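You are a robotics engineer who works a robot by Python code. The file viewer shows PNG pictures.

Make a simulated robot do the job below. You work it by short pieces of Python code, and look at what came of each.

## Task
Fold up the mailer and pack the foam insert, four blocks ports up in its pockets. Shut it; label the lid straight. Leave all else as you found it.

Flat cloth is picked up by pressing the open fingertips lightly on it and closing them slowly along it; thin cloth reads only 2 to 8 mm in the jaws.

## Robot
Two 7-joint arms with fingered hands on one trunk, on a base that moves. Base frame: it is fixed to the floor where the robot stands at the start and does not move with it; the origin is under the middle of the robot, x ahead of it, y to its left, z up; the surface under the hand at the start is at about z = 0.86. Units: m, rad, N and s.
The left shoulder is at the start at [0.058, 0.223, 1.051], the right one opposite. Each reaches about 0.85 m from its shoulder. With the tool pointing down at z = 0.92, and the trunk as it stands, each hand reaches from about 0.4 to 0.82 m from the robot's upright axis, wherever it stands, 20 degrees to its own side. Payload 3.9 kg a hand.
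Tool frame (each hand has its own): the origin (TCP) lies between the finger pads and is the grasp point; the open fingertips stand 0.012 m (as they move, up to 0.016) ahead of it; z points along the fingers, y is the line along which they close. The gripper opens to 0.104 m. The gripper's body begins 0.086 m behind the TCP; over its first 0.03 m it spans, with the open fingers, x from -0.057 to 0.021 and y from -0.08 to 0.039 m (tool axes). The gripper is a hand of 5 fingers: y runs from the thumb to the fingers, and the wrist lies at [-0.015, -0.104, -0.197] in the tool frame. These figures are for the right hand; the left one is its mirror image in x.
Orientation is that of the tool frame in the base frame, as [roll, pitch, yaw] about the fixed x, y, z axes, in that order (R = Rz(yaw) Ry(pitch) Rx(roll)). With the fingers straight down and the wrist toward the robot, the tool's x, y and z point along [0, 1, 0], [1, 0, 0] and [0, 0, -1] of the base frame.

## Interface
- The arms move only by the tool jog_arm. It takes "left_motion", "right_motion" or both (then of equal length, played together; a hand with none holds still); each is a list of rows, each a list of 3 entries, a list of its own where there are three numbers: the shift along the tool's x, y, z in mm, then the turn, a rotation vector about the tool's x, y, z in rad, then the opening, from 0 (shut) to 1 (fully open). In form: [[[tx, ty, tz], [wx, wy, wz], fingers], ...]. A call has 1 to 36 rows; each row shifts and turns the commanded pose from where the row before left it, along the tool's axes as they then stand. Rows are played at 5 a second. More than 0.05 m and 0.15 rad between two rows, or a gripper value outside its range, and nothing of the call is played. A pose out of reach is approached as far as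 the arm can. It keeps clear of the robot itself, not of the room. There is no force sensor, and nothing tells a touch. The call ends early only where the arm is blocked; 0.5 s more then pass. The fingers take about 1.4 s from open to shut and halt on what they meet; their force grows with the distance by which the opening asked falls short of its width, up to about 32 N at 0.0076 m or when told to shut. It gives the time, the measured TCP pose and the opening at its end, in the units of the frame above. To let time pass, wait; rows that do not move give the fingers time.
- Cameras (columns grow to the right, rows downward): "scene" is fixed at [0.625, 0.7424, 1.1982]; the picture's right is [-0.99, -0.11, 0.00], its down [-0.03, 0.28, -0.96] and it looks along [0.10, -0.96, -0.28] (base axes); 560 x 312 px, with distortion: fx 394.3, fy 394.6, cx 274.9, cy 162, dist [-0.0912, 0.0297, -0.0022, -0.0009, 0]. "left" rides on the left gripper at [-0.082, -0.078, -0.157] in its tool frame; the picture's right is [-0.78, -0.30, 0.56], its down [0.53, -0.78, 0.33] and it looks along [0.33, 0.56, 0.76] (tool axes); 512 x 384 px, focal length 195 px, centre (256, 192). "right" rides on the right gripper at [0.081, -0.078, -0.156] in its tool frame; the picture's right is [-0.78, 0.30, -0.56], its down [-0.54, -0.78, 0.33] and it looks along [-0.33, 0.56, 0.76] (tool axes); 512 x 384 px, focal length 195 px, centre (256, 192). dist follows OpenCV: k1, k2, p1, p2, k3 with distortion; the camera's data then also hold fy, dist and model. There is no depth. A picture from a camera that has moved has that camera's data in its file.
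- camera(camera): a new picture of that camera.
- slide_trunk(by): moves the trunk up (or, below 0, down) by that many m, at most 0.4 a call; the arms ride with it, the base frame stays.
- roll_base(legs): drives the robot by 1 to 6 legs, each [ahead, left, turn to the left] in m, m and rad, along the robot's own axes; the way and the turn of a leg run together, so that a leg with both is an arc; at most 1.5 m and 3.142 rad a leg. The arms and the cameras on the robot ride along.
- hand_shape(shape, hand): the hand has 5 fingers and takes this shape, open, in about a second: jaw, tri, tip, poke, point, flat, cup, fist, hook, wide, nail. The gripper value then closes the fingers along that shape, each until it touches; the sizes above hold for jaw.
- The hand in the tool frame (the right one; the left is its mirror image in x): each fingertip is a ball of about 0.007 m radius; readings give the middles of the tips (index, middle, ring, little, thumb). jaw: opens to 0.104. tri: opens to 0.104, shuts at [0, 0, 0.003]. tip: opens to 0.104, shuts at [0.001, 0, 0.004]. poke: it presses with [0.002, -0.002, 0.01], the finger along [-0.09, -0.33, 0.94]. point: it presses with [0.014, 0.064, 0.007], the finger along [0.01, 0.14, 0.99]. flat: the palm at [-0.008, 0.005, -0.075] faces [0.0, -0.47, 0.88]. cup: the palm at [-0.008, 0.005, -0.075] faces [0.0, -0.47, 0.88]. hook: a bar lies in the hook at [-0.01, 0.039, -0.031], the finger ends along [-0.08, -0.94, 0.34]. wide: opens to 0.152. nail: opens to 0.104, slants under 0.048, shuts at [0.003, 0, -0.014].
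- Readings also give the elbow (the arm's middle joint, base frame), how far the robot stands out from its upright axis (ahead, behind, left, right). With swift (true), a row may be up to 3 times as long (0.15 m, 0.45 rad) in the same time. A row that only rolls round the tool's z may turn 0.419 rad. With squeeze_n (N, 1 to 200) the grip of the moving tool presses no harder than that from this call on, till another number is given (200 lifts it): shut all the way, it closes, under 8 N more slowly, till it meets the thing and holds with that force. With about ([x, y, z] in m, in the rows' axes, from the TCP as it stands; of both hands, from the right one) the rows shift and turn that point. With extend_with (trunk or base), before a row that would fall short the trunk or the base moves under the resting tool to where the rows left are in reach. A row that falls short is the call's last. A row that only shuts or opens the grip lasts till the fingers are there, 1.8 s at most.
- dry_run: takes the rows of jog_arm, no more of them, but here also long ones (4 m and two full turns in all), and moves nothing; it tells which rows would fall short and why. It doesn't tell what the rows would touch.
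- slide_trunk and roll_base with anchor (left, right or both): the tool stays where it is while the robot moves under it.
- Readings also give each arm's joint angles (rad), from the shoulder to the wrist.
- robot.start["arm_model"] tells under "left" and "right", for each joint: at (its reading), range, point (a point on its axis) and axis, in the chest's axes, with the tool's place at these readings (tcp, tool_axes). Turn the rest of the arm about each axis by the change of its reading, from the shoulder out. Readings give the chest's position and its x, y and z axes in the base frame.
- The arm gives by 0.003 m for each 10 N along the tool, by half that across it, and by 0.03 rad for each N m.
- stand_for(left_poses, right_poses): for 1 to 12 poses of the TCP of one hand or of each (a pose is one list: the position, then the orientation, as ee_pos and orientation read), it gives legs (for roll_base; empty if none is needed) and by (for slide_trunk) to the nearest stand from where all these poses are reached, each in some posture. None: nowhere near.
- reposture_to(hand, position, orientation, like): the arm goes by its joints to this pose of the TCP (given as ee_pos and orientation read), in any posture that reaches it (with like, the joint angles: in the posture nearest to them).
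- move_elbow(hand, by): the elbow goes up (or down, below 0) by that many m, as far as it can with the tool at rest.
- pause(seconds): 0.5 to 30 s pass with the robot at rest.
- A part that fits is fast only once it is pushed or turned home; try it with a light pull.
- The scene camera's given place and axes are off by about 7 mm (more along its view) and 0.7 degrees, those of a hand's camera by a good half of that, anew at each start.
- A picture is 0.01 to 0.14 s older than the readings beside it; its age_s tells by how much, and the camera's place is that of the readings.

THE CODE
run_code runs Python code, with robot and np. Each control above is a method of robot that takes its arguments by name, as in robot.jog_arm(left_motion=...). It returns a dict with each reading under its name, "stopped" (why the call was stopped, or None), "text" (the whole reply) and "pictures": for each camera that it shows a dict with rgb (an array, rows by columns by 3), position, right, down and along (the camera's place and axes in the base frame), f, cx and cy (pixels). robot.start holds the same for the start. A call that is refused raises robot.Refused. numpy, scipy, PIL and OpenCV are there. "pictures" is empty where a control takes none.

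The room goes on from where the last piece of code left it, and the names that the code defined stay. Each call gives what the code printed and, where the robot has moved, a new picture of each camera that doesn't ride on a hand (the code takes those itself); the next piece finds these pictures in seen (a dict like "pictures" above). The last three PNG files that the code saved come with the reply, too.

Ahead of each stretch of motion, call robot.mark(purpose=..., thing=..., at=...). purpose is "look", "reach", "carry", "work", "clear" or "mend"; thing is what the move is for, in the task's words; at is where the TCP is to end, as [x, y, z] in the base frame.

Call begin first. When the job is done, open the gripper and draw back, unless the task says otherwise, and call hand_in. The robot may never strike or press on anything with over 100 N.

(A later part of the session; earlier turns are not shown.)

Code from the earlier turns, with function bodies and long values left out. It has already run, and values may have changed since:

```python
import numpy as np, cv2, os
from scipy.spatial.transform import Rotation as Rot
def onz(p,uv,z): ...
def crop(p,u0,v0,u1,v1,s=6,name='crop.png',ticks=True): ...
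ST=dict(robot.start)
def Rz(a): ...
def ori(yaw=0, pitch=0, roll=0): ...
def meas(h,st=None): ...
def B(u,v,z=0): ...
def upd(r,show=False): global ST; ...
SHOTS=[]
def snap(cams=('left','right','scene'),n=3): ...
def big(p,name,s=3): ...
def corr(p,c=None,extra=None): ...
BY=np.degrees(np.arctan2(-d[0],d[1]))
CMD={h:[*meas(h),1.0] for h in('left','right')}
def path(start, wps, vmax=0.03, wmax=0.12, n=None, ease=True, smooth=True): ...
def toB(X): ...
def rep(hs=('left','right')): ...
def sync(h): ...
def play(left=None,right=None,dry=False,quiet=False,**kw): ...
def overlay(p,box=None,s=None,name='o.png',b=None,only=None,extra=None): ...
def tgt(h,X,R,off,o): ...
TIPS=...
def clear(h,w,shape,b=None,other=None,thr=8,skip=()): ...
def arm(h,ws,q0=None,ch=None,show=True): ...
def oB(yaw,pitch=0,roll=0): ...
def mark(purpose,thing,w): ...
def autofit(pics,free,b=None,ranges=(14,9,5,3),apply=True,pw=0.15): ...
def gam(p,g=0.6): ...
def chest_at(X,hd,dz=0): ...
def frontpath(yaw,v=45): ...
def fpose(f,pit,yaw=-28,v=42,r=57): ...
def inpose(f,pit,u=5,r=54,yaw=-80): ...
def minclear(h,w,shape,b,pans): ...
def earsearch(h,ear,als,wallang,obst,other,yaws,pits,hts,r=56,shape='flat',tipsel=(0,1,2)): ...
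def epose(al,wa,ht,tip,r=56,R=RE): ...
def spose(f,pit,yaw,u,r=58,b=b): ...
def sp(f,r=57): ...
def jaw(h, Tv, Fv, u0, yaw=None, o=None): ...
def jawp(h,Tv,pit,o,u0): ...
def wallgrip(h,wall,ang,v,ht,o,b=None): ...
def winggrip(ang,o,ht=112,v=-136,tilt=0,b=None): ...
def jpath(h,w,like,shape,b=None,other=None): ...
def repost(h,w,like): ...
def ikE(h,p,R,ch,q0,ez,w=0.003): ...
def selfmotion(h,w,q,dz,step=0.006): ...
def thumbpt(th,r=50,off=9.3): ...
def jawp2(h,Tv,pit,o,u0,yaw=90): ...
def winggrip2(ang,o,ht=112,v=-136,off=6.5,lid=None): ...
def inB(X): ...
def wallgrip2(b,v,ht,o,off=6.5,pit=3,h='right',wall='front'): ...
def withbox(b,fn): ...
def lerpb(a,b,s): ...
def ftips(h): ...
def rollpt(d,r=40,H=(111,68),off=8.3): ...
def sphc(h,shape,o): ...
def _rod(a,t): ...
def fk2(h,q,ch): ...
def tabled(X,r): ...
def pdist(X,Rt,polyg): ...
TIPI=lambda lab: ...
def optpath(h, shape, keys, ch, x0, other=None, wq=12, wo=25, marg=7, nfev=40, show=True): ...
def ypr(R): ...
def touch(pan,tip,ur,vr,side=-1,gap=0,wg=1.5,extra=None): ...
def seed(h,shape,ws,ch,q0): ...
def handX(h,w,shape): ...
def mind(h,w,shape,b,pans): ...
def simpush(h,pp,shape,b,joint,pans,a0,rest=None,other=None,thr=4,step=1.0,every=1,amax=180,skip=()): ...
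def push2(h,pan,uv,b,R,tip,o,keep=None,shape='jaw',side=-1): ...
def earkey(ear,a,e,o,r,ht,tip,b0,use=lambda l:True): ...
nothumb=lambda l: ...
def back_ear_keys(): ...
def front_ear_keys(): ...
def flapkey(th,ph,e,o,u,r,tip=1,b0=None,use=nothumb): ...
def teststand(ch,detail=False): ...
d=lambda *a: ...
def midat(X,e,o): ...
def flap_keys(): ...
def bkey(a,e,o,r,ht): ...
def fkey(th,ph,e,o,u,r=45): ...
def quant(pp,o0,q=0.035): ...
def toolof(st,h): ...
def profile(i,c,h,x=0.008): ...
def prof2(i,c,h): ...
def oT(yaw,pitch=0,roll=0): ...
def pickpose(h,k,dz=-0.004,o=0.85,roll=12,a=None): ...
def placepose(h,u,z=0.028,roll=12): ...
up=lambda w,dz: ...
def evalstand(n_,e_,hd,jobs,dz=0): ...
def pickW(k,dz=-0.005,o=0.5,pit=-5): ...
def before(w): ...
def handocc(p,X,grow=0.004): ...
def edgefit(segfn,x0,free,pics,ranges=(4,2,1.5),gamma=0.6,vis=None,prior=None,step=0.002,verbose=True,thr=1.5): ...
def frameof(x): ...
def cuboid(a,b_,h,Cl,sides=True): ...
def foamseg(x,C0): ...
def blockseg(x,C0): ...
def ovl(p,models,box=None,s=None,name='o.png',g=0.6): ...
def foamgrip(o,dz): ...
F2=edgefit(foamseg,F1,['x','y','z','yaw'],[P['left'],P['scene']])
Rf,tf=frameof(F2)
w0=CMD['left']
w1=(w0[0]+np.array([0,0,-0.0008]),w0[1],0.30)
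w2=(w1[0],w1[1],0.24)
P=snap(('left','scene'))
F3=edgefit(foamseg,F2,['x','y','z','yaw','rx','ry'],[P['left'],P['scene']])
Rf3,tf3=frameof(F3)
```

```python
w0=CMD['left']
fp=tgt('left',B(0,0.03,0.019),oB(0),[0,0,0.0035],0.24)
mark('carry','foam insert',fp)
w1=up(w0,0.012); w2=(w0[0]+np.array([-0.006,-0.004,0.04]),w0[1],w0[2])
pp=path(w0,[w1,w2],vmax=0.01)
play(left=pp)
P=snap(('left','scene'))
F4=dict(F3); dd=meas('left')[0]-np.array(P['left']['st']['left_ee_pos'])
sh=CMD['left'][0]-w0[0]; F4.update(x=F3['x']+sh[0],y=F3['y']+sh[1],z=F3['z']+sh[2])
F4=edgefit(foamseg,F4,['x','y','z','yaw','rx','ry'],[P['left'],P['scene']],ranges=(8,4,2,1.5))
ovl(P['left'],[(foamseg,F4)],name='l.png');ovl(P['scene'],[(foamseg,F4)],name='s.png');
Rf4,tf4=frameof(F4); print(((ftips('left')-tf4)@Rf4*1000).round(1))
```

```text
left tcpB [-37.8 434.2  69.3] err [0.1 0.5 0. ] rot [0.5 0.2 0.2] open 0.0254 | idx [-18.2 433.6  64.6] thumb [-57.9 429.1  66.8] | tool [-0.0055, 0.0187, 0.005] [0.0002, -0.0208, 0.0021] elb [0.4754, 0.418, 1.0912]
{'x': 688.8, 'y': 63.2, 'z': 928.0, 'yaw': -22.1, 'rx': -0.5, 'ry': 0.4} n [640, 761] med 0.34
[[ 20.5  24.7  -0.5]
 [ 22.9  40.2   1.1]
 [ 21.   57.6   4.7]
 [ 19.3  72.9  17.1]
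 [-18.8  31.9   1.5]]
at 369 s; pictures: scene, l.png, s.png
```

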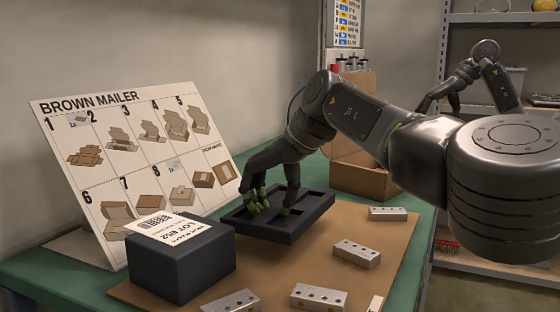

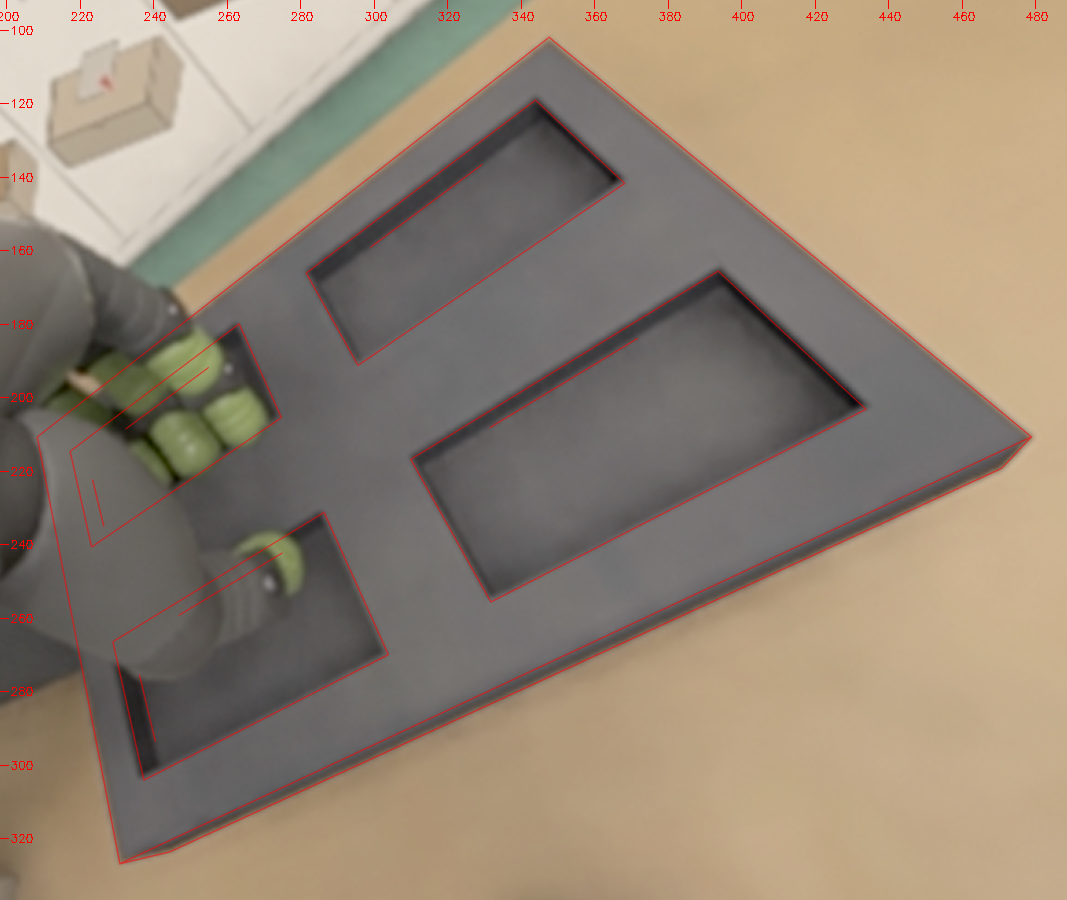

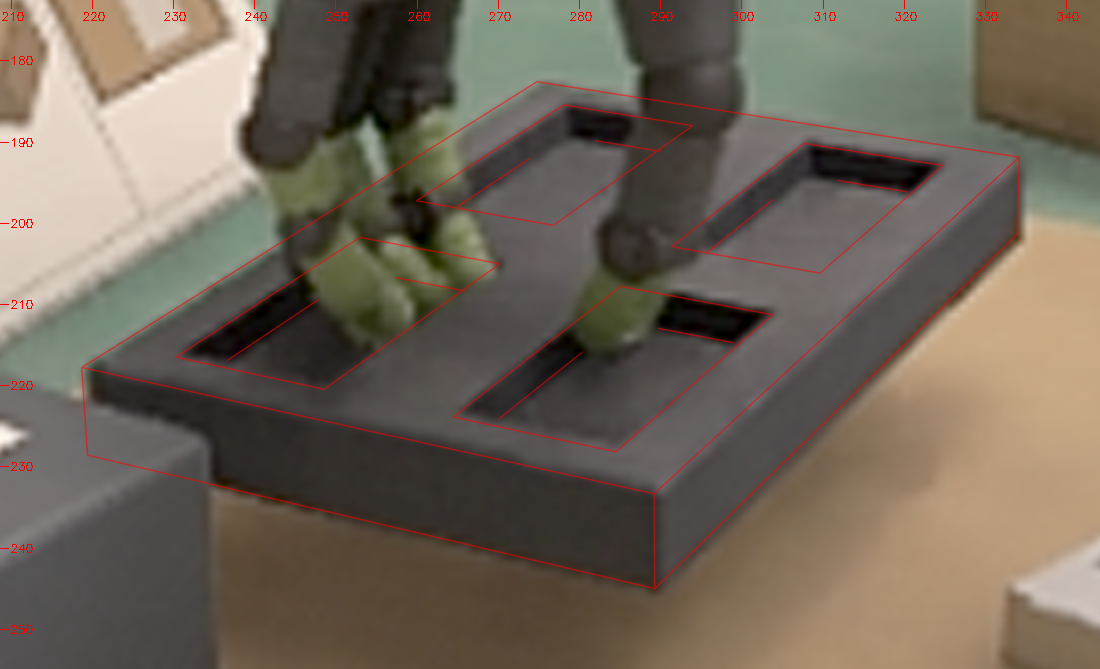

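```python
def inhand(h,x):
    p,R=meas(h); Rx_,t=frameof(x); return R.T@Rx_,R.T@(t-p)
def held(h,rel,x0):
    p,R=meas(h); Ro=R@rel[0]; t=p+R@rel[1]; a=Rot.from_matrix(Ro).as_euler('ZYX',degrees=True)
    x=dict(x0); x.update(x=t[0],y=t[1],z=t[2],yaw=a[0],ry=a[1],rx=a[2]); return x
def posefor(rel,X,Ro,o):
    R=Ro@rel[0].T; return (X-R@rel[1],R,o)
relF=inhand('left',F4)
o=CMD['left'][2]
fin=posefor(relF,B(0.001,0,0.020),Rz(BY),o)
hov=posefor(relF,B(-0.003,0,0.104),Rz(BY),o)
m1=posefor(relF,B(-0.035,0.33,0.112),Rz(BY+12),o)
m2=posefor(relF,B(-0.022,0.12,0.118),Rz(BY+1),o)
pp=path(CMD['left'],[m1,m2,hov],vmax=0.035)
for w in pp[::2]+[fin,(fin[0],fin[1],0.42)]:
    c=w[0]+w[1]@relF[1]; Ro=w[1]@relF[0]
    cor=np.array([c+Ro@[a*0.0655,b*0.0995,-0.02] for a in(1,-1) for b in (1,-1)]); cb=toB(cor)*1000
    print((toB(w[0])*1000).round(),'maxu',cb[:,0].max().round(),'v',cb[:,1].min().round(),'z',cb[:,2].min().round(),clear('left',w,'jaw',other=('right',CMD['right'],'jaw'),thr=25))
play(left=pp+[fin],dry=True)
arm('left',pp+[fin]);
```

```text
[-38. 428.  74.] maxu 60.0 v 284.0 z 49.0 []
[-40. 386. 108.] maxu 53.0 v 243.0 z 83.0 []
[-38. 324. 118.] maxu 47.0 v 184.0 z 94.0 []
[-33. 257. 121.] maxu 45.0 v 120.0 z 97.0 []
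[-25. 188. 122.] maxu 45.0 v 54.0 z 98.0 []
[-16. 121. 121.] maxu 49.0 v -10.0 z 97.0 []
[ -6.  57. 113.] maxu 58.0 v -74.0 z 88.0 []
[ -1.  31. 108.] maxu 62.0 v -99.0 z 84.0 ['lid:ring 24']
[ 3. 31. 24.] maxu 66.0 v -99.0 z 0.0 ['base:thT 13', 'back:ring 14', 'lid:ring 15', 'table:thT 15']
[ 3. 31. 24.] maxu 66.0 v -99.0 z 0.0 ['base:thT 13', 'back:ring 10', 'lid:ring 10', 'table:thT 15']
16 rows: ['every row is in reach']
left [ 1.2   0.84 -1.14  1.65  0.84 -1.23  0.8 ] err 0.0 0.0 elbB [-420.  544.  231.] wrB [-148.  416.  268.]
left [ 1.27  0.78 -1.14  1.72  0.86 -1.33  0.83] err 0.0 0.0 elbB [-401.  535.  241.] wrB [-150.  377.  302.]
left [ 1.3   0.67 -1.16  1.76  0.84 -1.41  0.88] err 0.0 0.0 elbB [-371.  514.  242.] wrB [-148.  321.  313.]
left [ 1.32  0.53 -1.19  1.75  0.81 -1.45  0.94] err 0.0 0.0 elbB [-338.  480.  240.] wrB [-143.  261.  316.]
left [ 1.34  0.37 -1.23  1.69  0.78 -1.48  0.97] err 0.0 0.0 elbB [-306.  437.  241.] wrB [-135.  199.  317.]
left [ 1.36  0.19 -1.26  1.58  0.75 -1.49  1.  ] err 0.0 0.0 elbB [-280.  386.  243.] wrB [-126.  136.  316.]
left [ 1.37  0.01 -1.3   1.43  0.71 -1.47  1.04] err 0.0 0.0 elbB [-263.  330.  245.] wrB [-115.   73.  307.]
left [ 1.38 -0.06 -1.31  1.35  0.69 -1.45  1.04] err 0.0 0.0 elbB [-259.  305.  246.] wrB [-110.   47.  303.]
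left [ 1.25 -0.06 -1.4   1.28  0.59 -1.31  1.07] err 0.0 0.0 elbB [-270.  302.  205.] wrB [-106.   47.  219.]
at 369 s; pictures: scene
```

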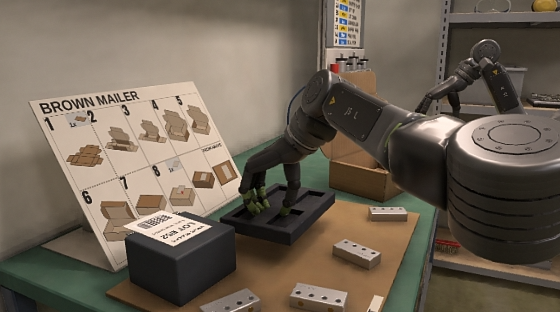

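```python
pp=path(CMD['left'],[m1,m2,hov],vmax=0.03)
play(left=pp)
P=snap()
autofit([P['right'],P['scene'],P['left']],['x','y','yaw'],ranges=(3,2))
F5=edgefit(foamseg,held('left',relF,F4),['x','y','z','yaw','rx','ry'],[P['left'],P['scene'],P['right']],ranges=(4,2,1.5))
print('foam in box',inB(frameof(F5)[1]).round(1),F5['yaw']-BY)
def both(p,models,box=None,s=None,name='o.png'):
    q=corr(p); C0=np.array(q['position']); ex=[]
    for fn,x in models:
        S,v=fn(x,C0); ex+=[sg for sg in S[v]]
    return overlay(p,box=box,s=s,name=name,only=['base','front','back','sideL','sideR','inL','inR','lid'],extra=ex)
both(P['left'],[(foamseg,F5)],name='l.png',s=2.4); both(P['right'],[(foamseg,F5)],name='r.png',box=(0,0,320,240),s=3.6); both(P['scene'],[(foamseg,F5)],name='s.png',box=(300,70,470,220),s=6);
```

```text
left tcpB [ -1.1  30.8 109.4] err [ 0.  -0.   1.3] rot [ 0.   0.1 -0.1] open 0.0235 | idx [ 17.5  24.6 104.8] thumb [-21.2  32.  105.9] | tool [-0.0055, 0.0187, 0.005] [0.0003, -0.0202, 0.003] elb [0.4566, 0.1326, 1.123]
{'x': 0.4587, 'y': -0.2697, 'yaw': -38.8} n 462 med 0.52 centre n,e [ 0.5222 -0.102 ]
{'x': 457.4, 'y': -268.1, 'z': 965.9, 'yaw': -38.9, 'rx': 0.1, 'ry': -0.3} n [438, 664, 513] med 0.34
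foam in box [ -2.    0.5 103.4] -0.12008760069997493
at 374 s; pictures: scene, l.png, r.png, s.png
```

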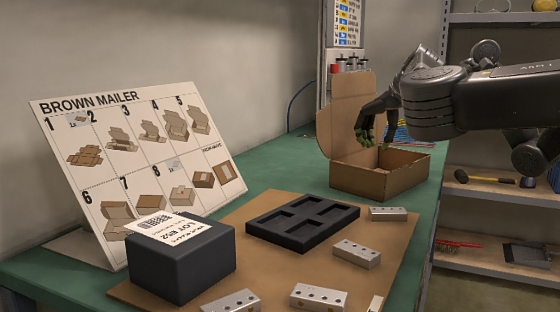

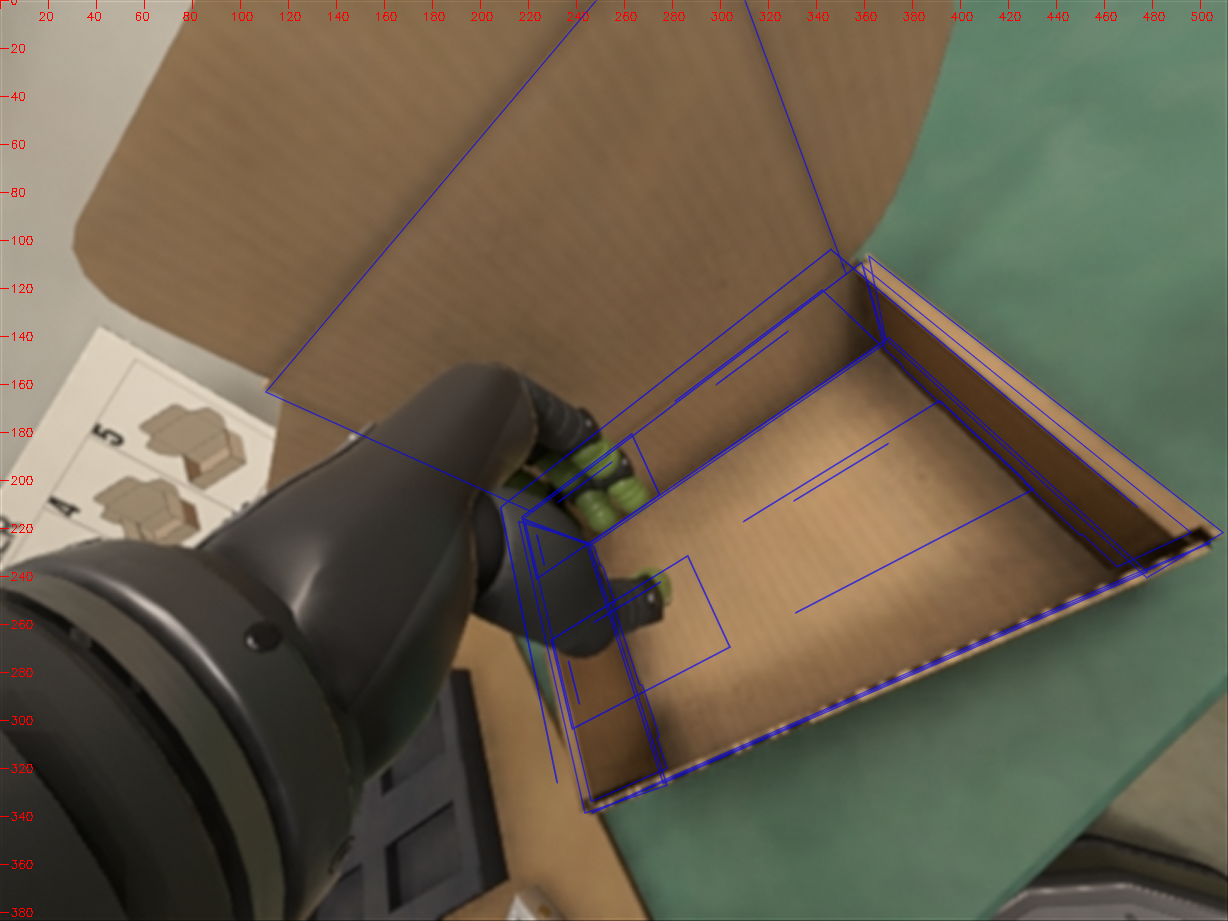

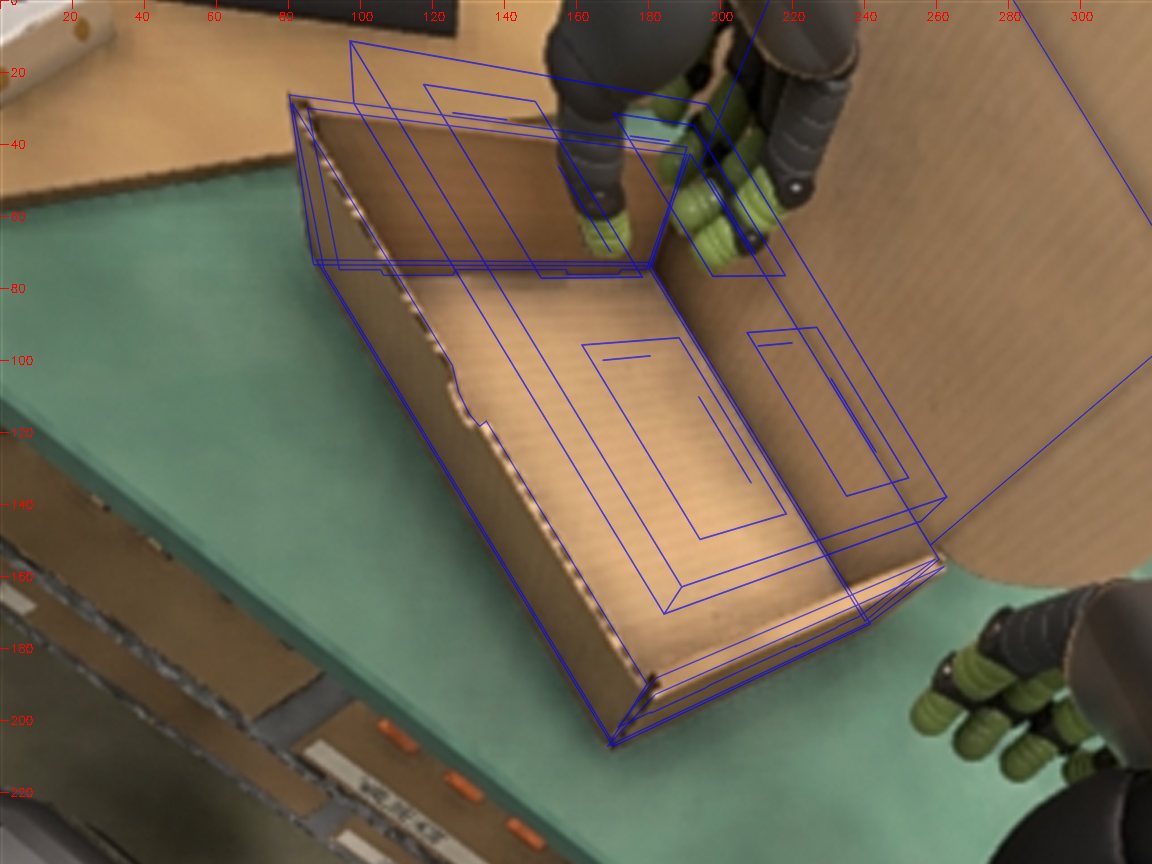

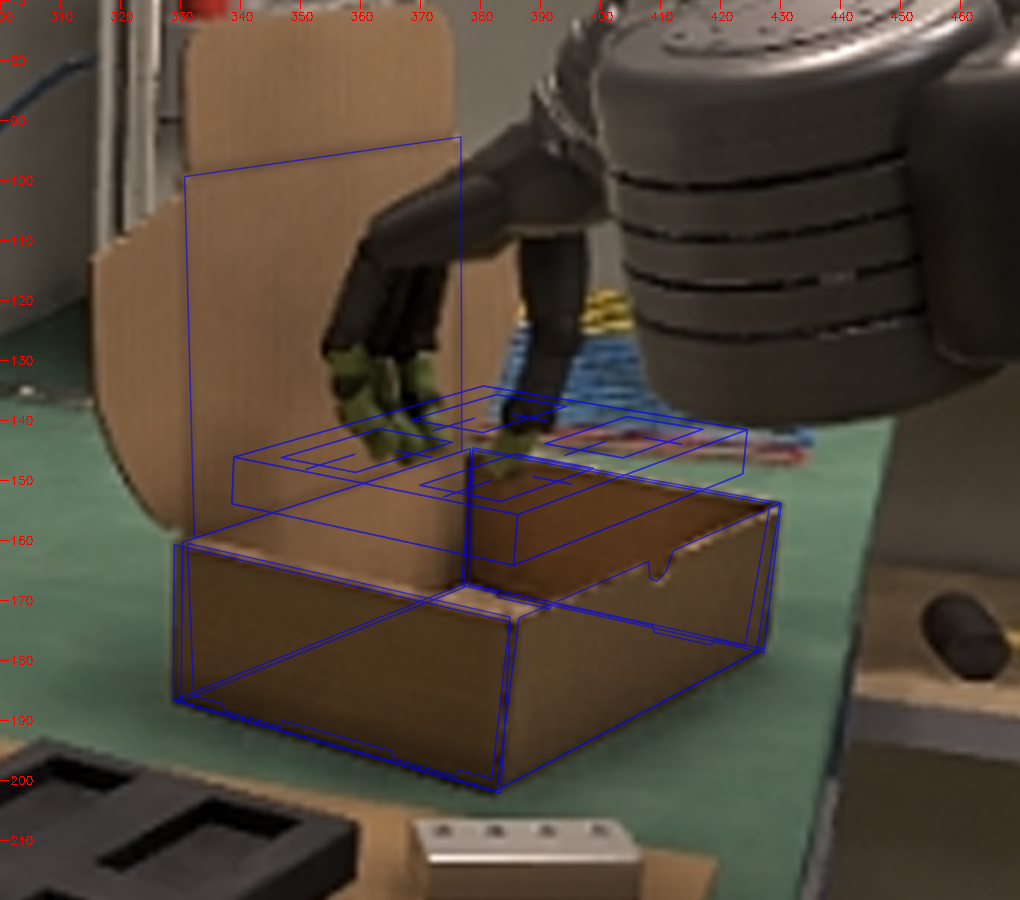

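```python
print({k:np.round(v,4).tolist() for k,v in TIPS.items()})
print(sorted({(s[c]['st']['left_shape'],s[c]['st']['right_shape']) for s in SHOTS for c in s if 'st' in s[c]}))
print([(i,s[c]['st']['time'],s[c]['st']['left_shape'],s[c]['st']['left_opening'],s[c]['st']['right_shape'],s[c]['st']['right_opening']) for i,s in enumerate(SHOTS) for c in list(s)[:1] if 'st' in s[c] and {'nail','tri','tip'}&{s[c]['st']['left_shape'],s[c]['st']['right_shape']}])
crop(gam(P['scene']),200,170,420,312,5.5,'s.png');
q=corr(P['scene'])
print(onz(q,[[307.5,193.5],[360,207.5],[297.5,241.5],[245,224]],0.889).round(4))
```

```text
{'flat': [[0.0122, 0.096, -0.0236], [-0.0113, 0.1056, -0.0198], [-0.0336, 0.097, -0.0242], [-0.055, 0.0748, -0.035], [0.04, 0.0568, -0.0471]], 'jaw1': [[0.006, 0.059, 0.003], [-0.011, 0.059, 0.004], [-0.028, 0.06, 0.0], [-0.043, 0.057, -0.019], [0.0, -0.06, 0.002]], 'jaw0': [[0.006, 0.007, 0.004], [-0.011, 0.007, 0.004], [-0.027, 0.008, 0.0], [-0.042, 0.01, -0.012], [0.0, -0.008, 0.003]]}
[('flat', 'flat'), ('flat', 'jaw'), ('flat', 'nail'), ('jaw', 'jaw'), ('jaw', 'nail'), ('nail', 'nail')]
[(2, 6.1, 'jaw', 0.1038, 'nail', 0.0976), (3, 13.3, 'nail', 0.0732, 'nail', 0.0415), (4, 15.2, 'nail', 0.0727, 'nail', 0.0415), (5, 18.9, 'nail', 0.0719, 'nail', 0.042), (6, 20.7, 'nail', 0.0716, 'nail', 0.0415), (7, 23.4, 'nail', 0.0748, 'nail', 0.0778), (8, 25.6, 'nail', 0.0747, 'nail', 0.075), (9, 27.7, 'nail', 0.0716, 'nail', 0.0784), (10, 32.1, 'nail', 0.0732, 'nail', 0.0753), (11, 33.5, 'nail', 0.0774, 'nail', 0.0775), (12, 36.3, 'nail', 0.0755, 'nail', 0.0755), (13, 38.0, 'nail', 0.0724, 'nail', 0.0778), (14, 44.8, 'nail', 0.072, 'nail', 0.0746), (15, 48.5, 'nail', 0.0721, 'nail', 0.0768), (16, 52.0, 'nail', 0.0718, 'nail', 0.076), (17, 55.0, 'nail', 0.0714, 'nail',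 0.0752), (18, 59.7, 'flat', 0.0961, 'nail', 0.076), (19, 62.6, 'flat', 0.0, 'nail', 0.076), (20, 64.7, 'flat', 0.0, 'nail', 0.0736), (21, 69.8, 'flat', 0.0, 'nail', 0.0757), (22, 71.8, 'flat', 0.0, 'nail', 0.0756), (23, 74.8, 'flat', 0.0, 'nail', 0.0778), (24, 76.7, 'flat', 0.0, 'nail', 0.0744), (25, 81.2, 'flat', 0.0, 'nail', 0.0742)]
[[ 0.644  -0.0995  0.889 ]
 [ 0.5362 -0.0261  0.889 ]
 [ 0.6549  0.1313  0.889 ]
 [ 0.7541  0.0706  0.889 ]]
at 374 s; pictures: s.png
```

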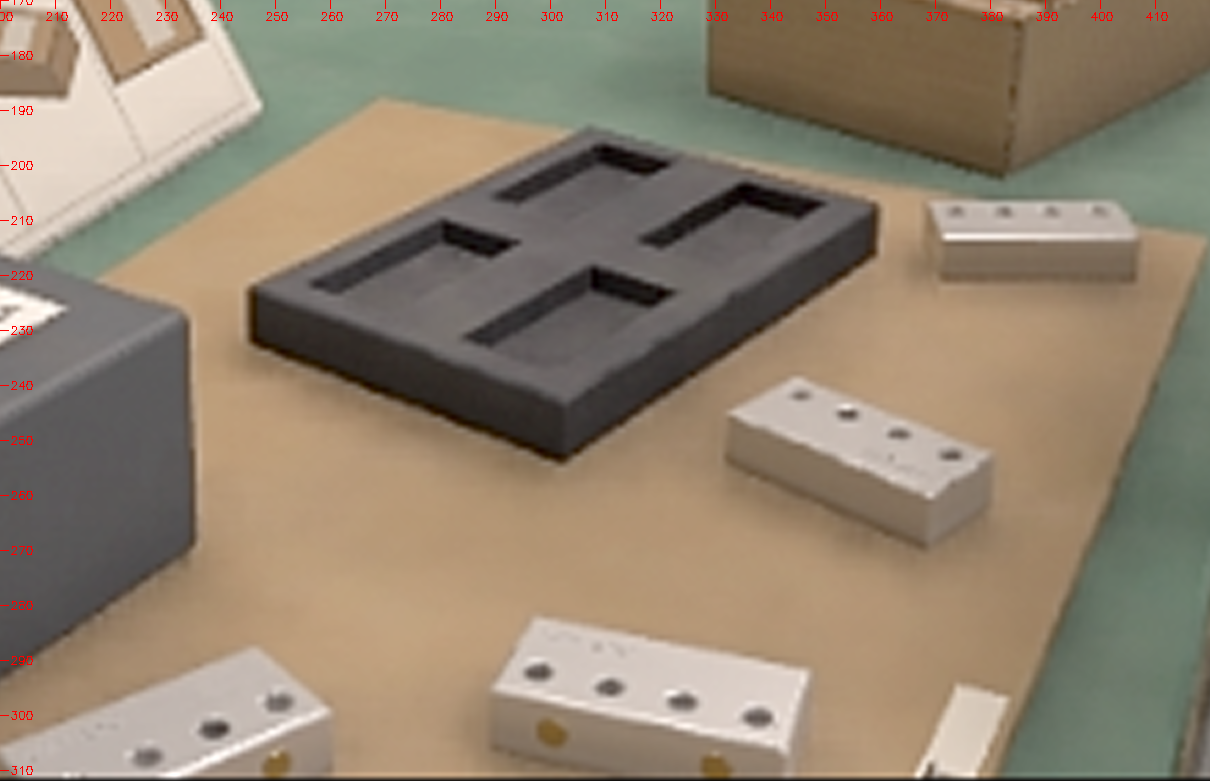

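```python
F6=dict(F2); F6.update(x=0.644,y=0.019,z=0.889,yaw=-33,rx=0.,ry=0.)
F6=edgefit(foamseg,F6,['x','y','yaw'],[P['scene']],ranges=(8,5,3,2,1.5))
F6=edgefit(foamseg,F6,['x','y','yaw'],[P['scene'],P['left']],ranges=(3,2,1.5))
ovl(P['scene'],[(foamseg,F6)],name='s.png')
print('foam in box frame',toB(frameof(F6)[1])*1000)
for i in (2,3,4,7): print(i,list(SHOTS[i]),SHOTS[i][list(SHOTS[i])[0]]['st']['right_opening'],SHOTS[i][list(SHOTS[i])[0]]['st']['right_fingertips'])
crop(gam(SHOTS[3]['right']),190,140,340,300,6.5,'a.png')
s=SHOTS[3]; print(list(s)); 
if 'scene' in s: big(s['scene'],'b.png',2.5)
```

```text
{'x': 645.7, 'y': 16.7, 'yaw': -33.8} n [974] med 0.23
{'x': 646.3, 'y': 17.6, 'yaw': -33.7} n [968, 178] med 0.29
foam in box frame [-33.99246227 341.37233761  26.5       ]
2 ['right'] 0.0976 [[0.0009, 0.0586, 0.0019], [-0.0084, -0.0045, -0.0452], [-0.0248, -0.0072, -0.0495], [-0.037, -0.0086, -0.056], [0.0004, -0.0591, 0.0016]]
3 ['left', 'right', 'scene'] 0.0415 [[0.0012, 0.0284, -0.014], [-0.0084, -0.0037, -0.0478], [-0.025, -0.007, -0.0562], [-0.0364, -0.0081, -0.0623], [0.0009, -0.0283, -0.0151]]
4 ['left', 'right', 'scene'] 0.0415 [[0.0012, 0.0284, -0.014], [-0.0084, -0.0037, -0.0478], [-0.025, -0.007, -0.0562], [-0.0364, -0.0081, -0.0623], [0.0009, -0.0283, -0.0151]]
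7 ['left', 'right', 'scene'] 0.0778 [[0.0003, 0.045, 0.004], [-0.0084, -0.0037, -0.0478], [-0.025, -0.007, -0.0562], [-0.0364, -0.0081, -0.0623], [-0.0008, -0.0447, 0.0029]]
['left', 'right', 'scene']
at 374 s; pictures: s.png, a.png, b.png
```

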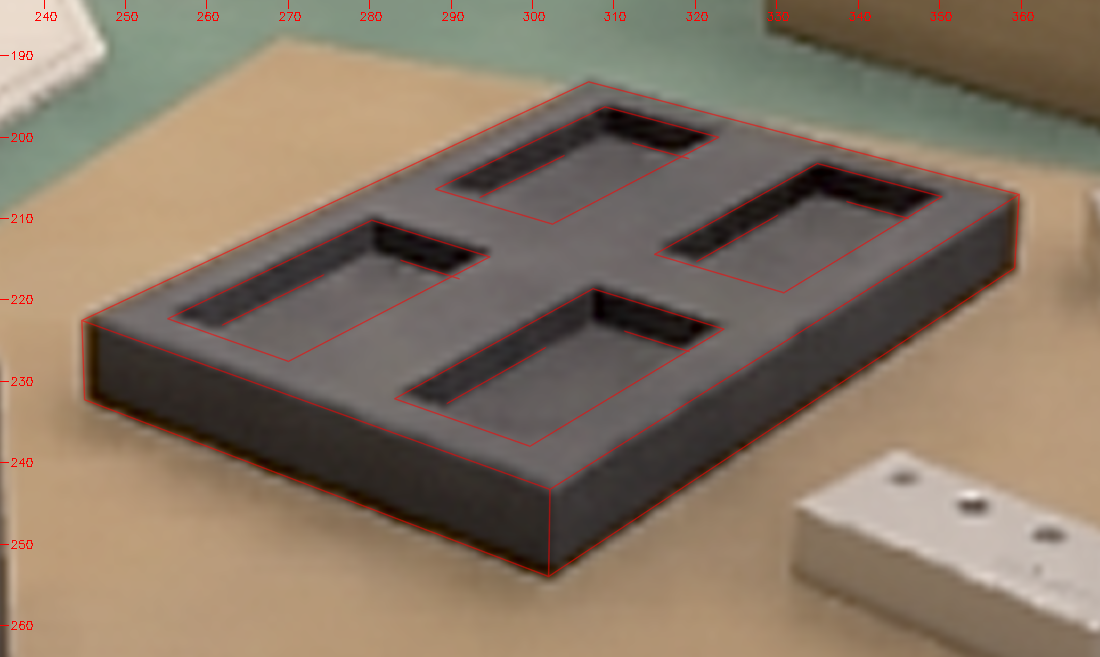

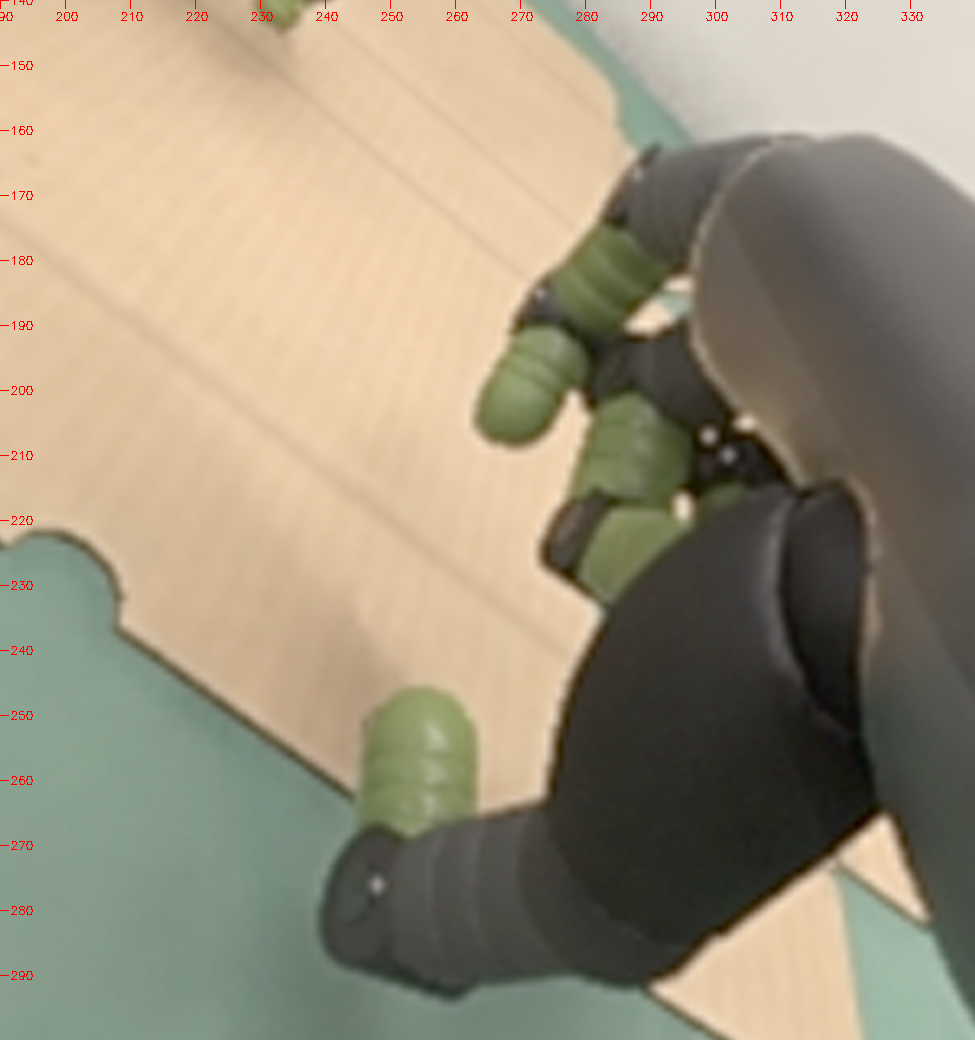

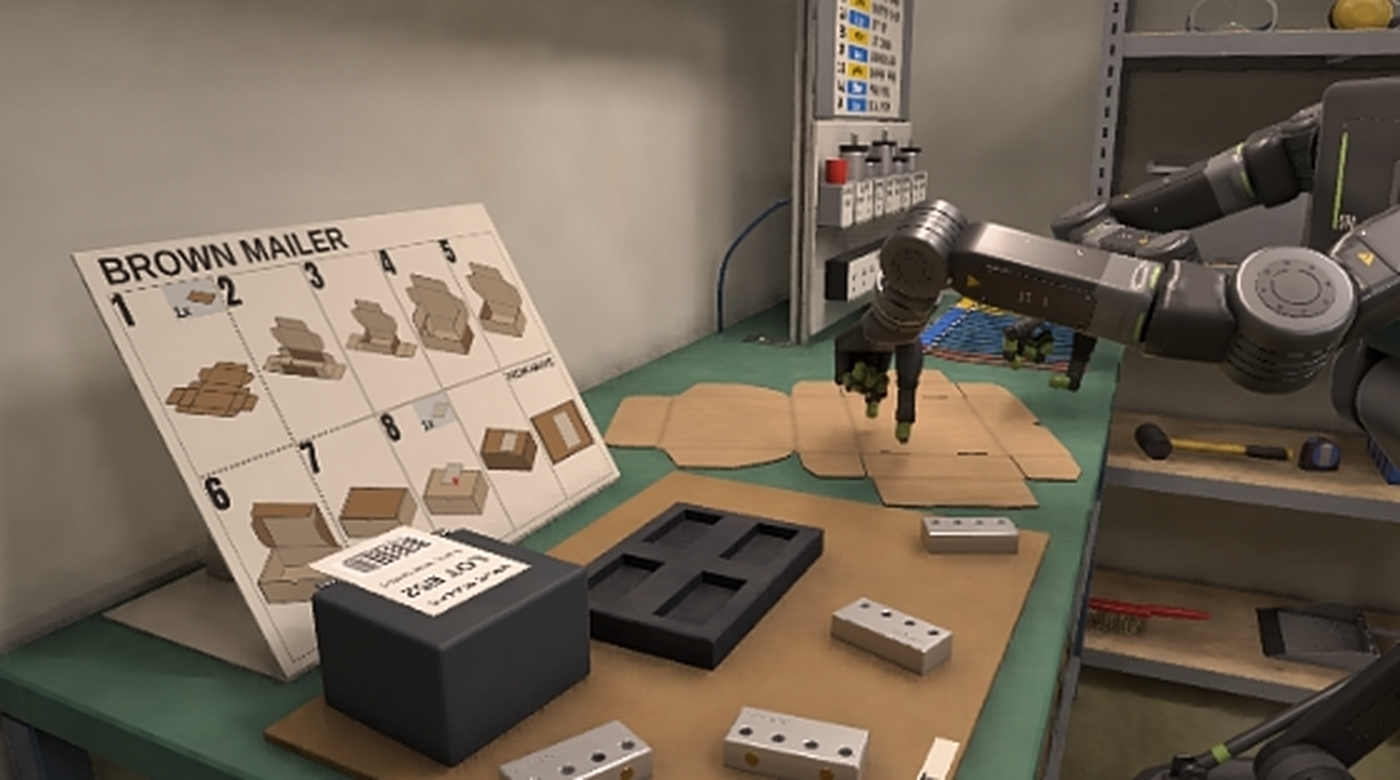

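```python
w=CMD['left']; print(clear('left',(w[0],w[1],1.0),'jaw',thr=30))
Rf,tf=frameof(F6)
mark('mend','foam insert',tf+Rf@[-0.025,0.03,-0.002])
r=upd(robot.hand_shape(shape='tri',hand='left')); CMD['left'][2]=1.0
print(ST['left_fingertips'],ST['left_opening']); rep(['left'])
```

```text
['lid:ringT 13']
[[-0.0074, 0.0556, 0.0038], [0.009, 0.0582, 0.0044], [0.025, -0.0067, -0.053], [0.0364, -0.009, -0.0571], [-0.0004, -0.0588, 0.0018]] 0.0989
left tcpB [ -1.3  30.3 109.2] err [-0.   0.1  1.1] rot [0.1 0.2 0. ] open 0.0989 | idx [ 54.   20.6 106.5] thumb [-60.   32.5 106.1] | tool [-0.0074, 0.0556, 0.0038] [-0.0004, -0.0588, 0.0018] elb [0.4566, 0.1326, 1.123]
at 375 s; pictures: scene
```

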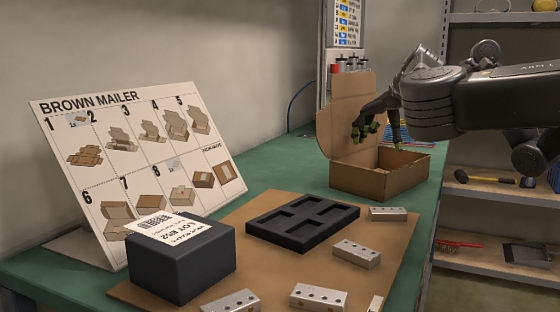

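```python
def fgrip(F,dz,o=0.88,pit=6.5):
    Rf,tf=frameof(F); R=ori(F['yaw']-1.0,pit)
    return tgt('left',tf+Rf@[0.027,0.0305,-0.001+dz],R,[0.001,0.007+0.052*o,0.0041],o)
g=fgrip(F6,0.017)
m1=(B(-0.012,0.14,0.118),CMD['left'][1],0.95)
m2=(up(g,0.04)[0]+d(0,-25,0),g[1],0.88)
pp=quant(path(CMD['left'],[m1,m2,g],vmax=0.04),1.0)
for w in pp[::2]: print((toB(w[0])*1000).round(),round(w[2],2),clear('left',w,'jaw',thr=20))
r=play(left=pp,dry=True)
if 'every row is in reach' in r['text']:
    play(left=pp)
    P=snap(('left','scene'))
    F6=edgefit(foamseg,F6,['x','y','z','yaw'],[P['left'],P['scene']])
    Rf,tf=frameof(F6); print(((ftips('left')-tf)@Rf*1000).round(1))
    ovl(P['left'],[(foamseg,F6)],name='l.png'); crop(gam(P['scene']),240,130,380,270,7.5,'s.png');
```

```text
[ -2.  39. 110.] 1.0 ['lid:ringT 14']
[ -7. 104. 117.] 1.0 ['wingL:ringT 19']
[-20. 178. 117.] 0.95 []
[-42. 257. 107.] 0.95 []
[-60. 325.  89.] 0.88 []
[-63. 365.  50.] 0.88 []
12 rows: ['every row is in reach']
left tcpB [-64.4 368.9  41.7] err [-1.9 -0.5  1.1] rot [ 0.2  0.1 -0.1] open 0.0929 | idx [-10.5 363.2  42.7] thumb [-116.6  365.9   32.9] | tool [-0.0094, 0.0532, 0.0048] [0.0007, -0.0529, 0.003] elb [0.4696, 0.4329, 1.0867]
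{'x': 645.8, 'y': 17.5, 'z': 889.5, 'yaw': -33.8} n [610, 781] med 0.24
[[ 25.7  20.1  15.8]
 [ 24.1  38.1  16.4]
 [-40.7  56.   69.2]
 [-41.8  67.9  75.3]
 [-79.8  32.1   6. ]]
at 378 s; pictures: scene, l.png, s.png
```

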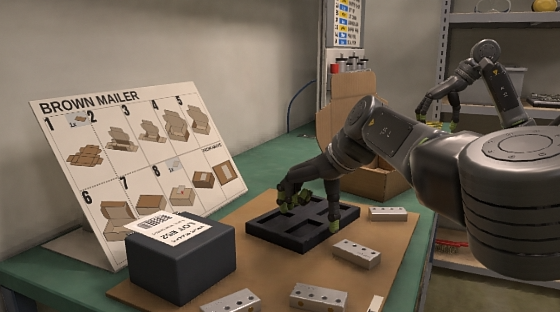

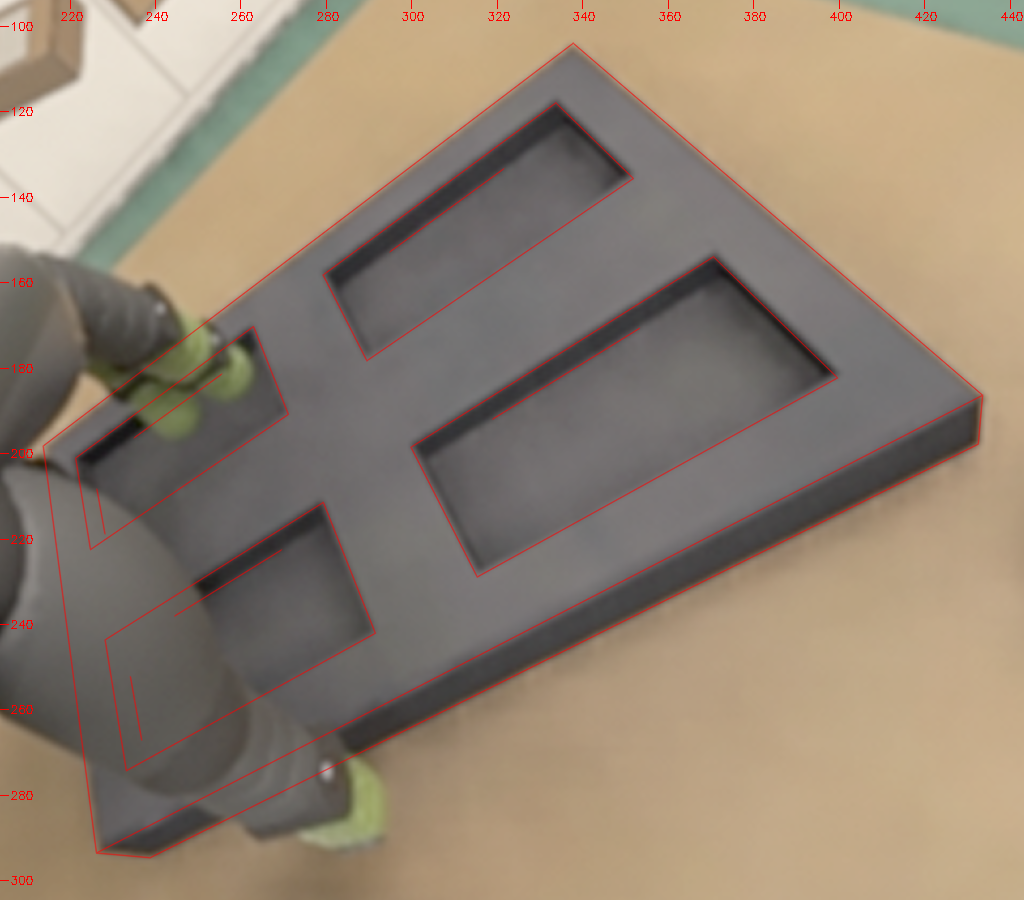

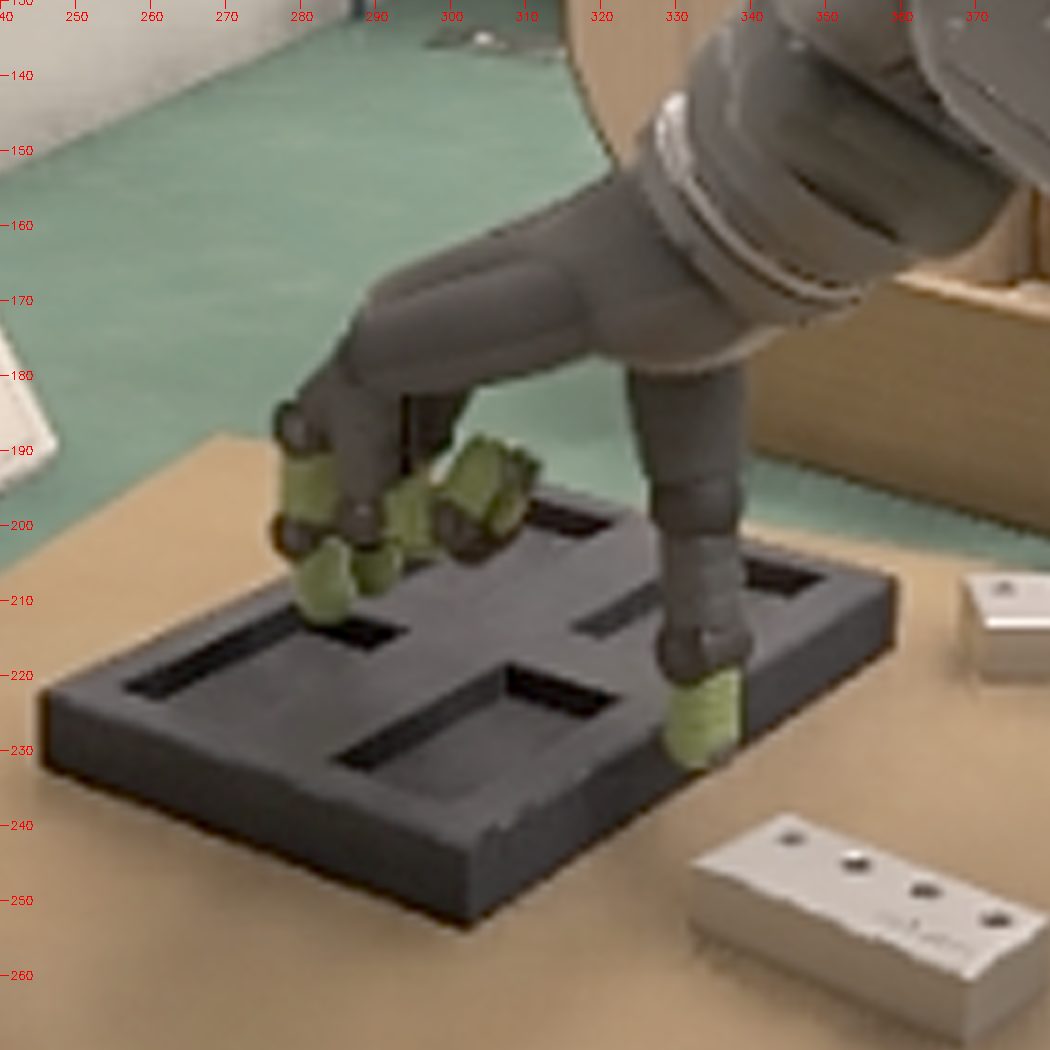

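```python
w0=CMD['left']
w1=(w0[0]+Rf@np.array([0.0015,0.0018,-0.0175]),w0[1],w0[2])
play(left=path(w0,[w1],n=3,ease=False))
print(((ftips('left')-tf)@Rf*1000).round(1))
w2=(w1[0],w1[1],0.80); w3=(w1[0],w1[1],0.725)
play(left=[w2,w3,w3])
P=snap(('left','scene'))
F7=edgefit(foamseg,F6,['x','y','z','yaw','rx','ry'],[P['left'],P['scene']])
Rf7,tf7=frameof(F7); print(((ftips('left')-tf7)@Rf7*1000).round(1))
ovl(P['left'],[(foamseg,F7)],name='l.png'); crop(gam(P['scene']),240,130,380,270,7.5,'s.png');
```

```text
left tcpB [-60.8 370.8  23.5] err [ 0.3 -0.5  0.4] rot [ 0.2  0.1 -0.1] open 0.0929 | idx [ -6.9 365.1  24.5] thumb [-113.   367.8   14.7] | tool [-0.0094, 0.0532, 0.0048] [0.0007, -0.0529, 0.003] elb [0.4638, 0.4357, 1.0795]
[[ 29.4  21.6  -2.4]
 [ 27.9  39.7  -1.8]
 [-37.   57.5  51. ]
 [-38.   69.5  57.1]
 [-76.   33.7 -12.2]]
left tcpB [-60.9 370.8  23.8] err [ 0.3 -0.5  0.7] rot [ 0.2 -0.   0. ] open 0.0849 | idx [-13.3 365.4  24.4] thumb [-104.1  368.    15.2] | tool [-0.0088, 0.0468, 0.0046] [0.0002, -0.044, 0.0037] elb [0.4638, 0.4357, 1.0795]
{'x': 645.0, 'y': 16.9, 'z': 889.0, 'yaw': -34.3, 'rx': -0.0, 'ry': 0.1} n [599, 691] med 0.27
[[ 23.1  23.6  -2. ]
 [ 23.2  41.4  -0.8]
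 [-36.8  57.8  60. ]
 [-39.   68.1  64.7]
 [-67.1  33.3 -11.4]]
at 381 s; pictures: scene, l.png, s.png
```

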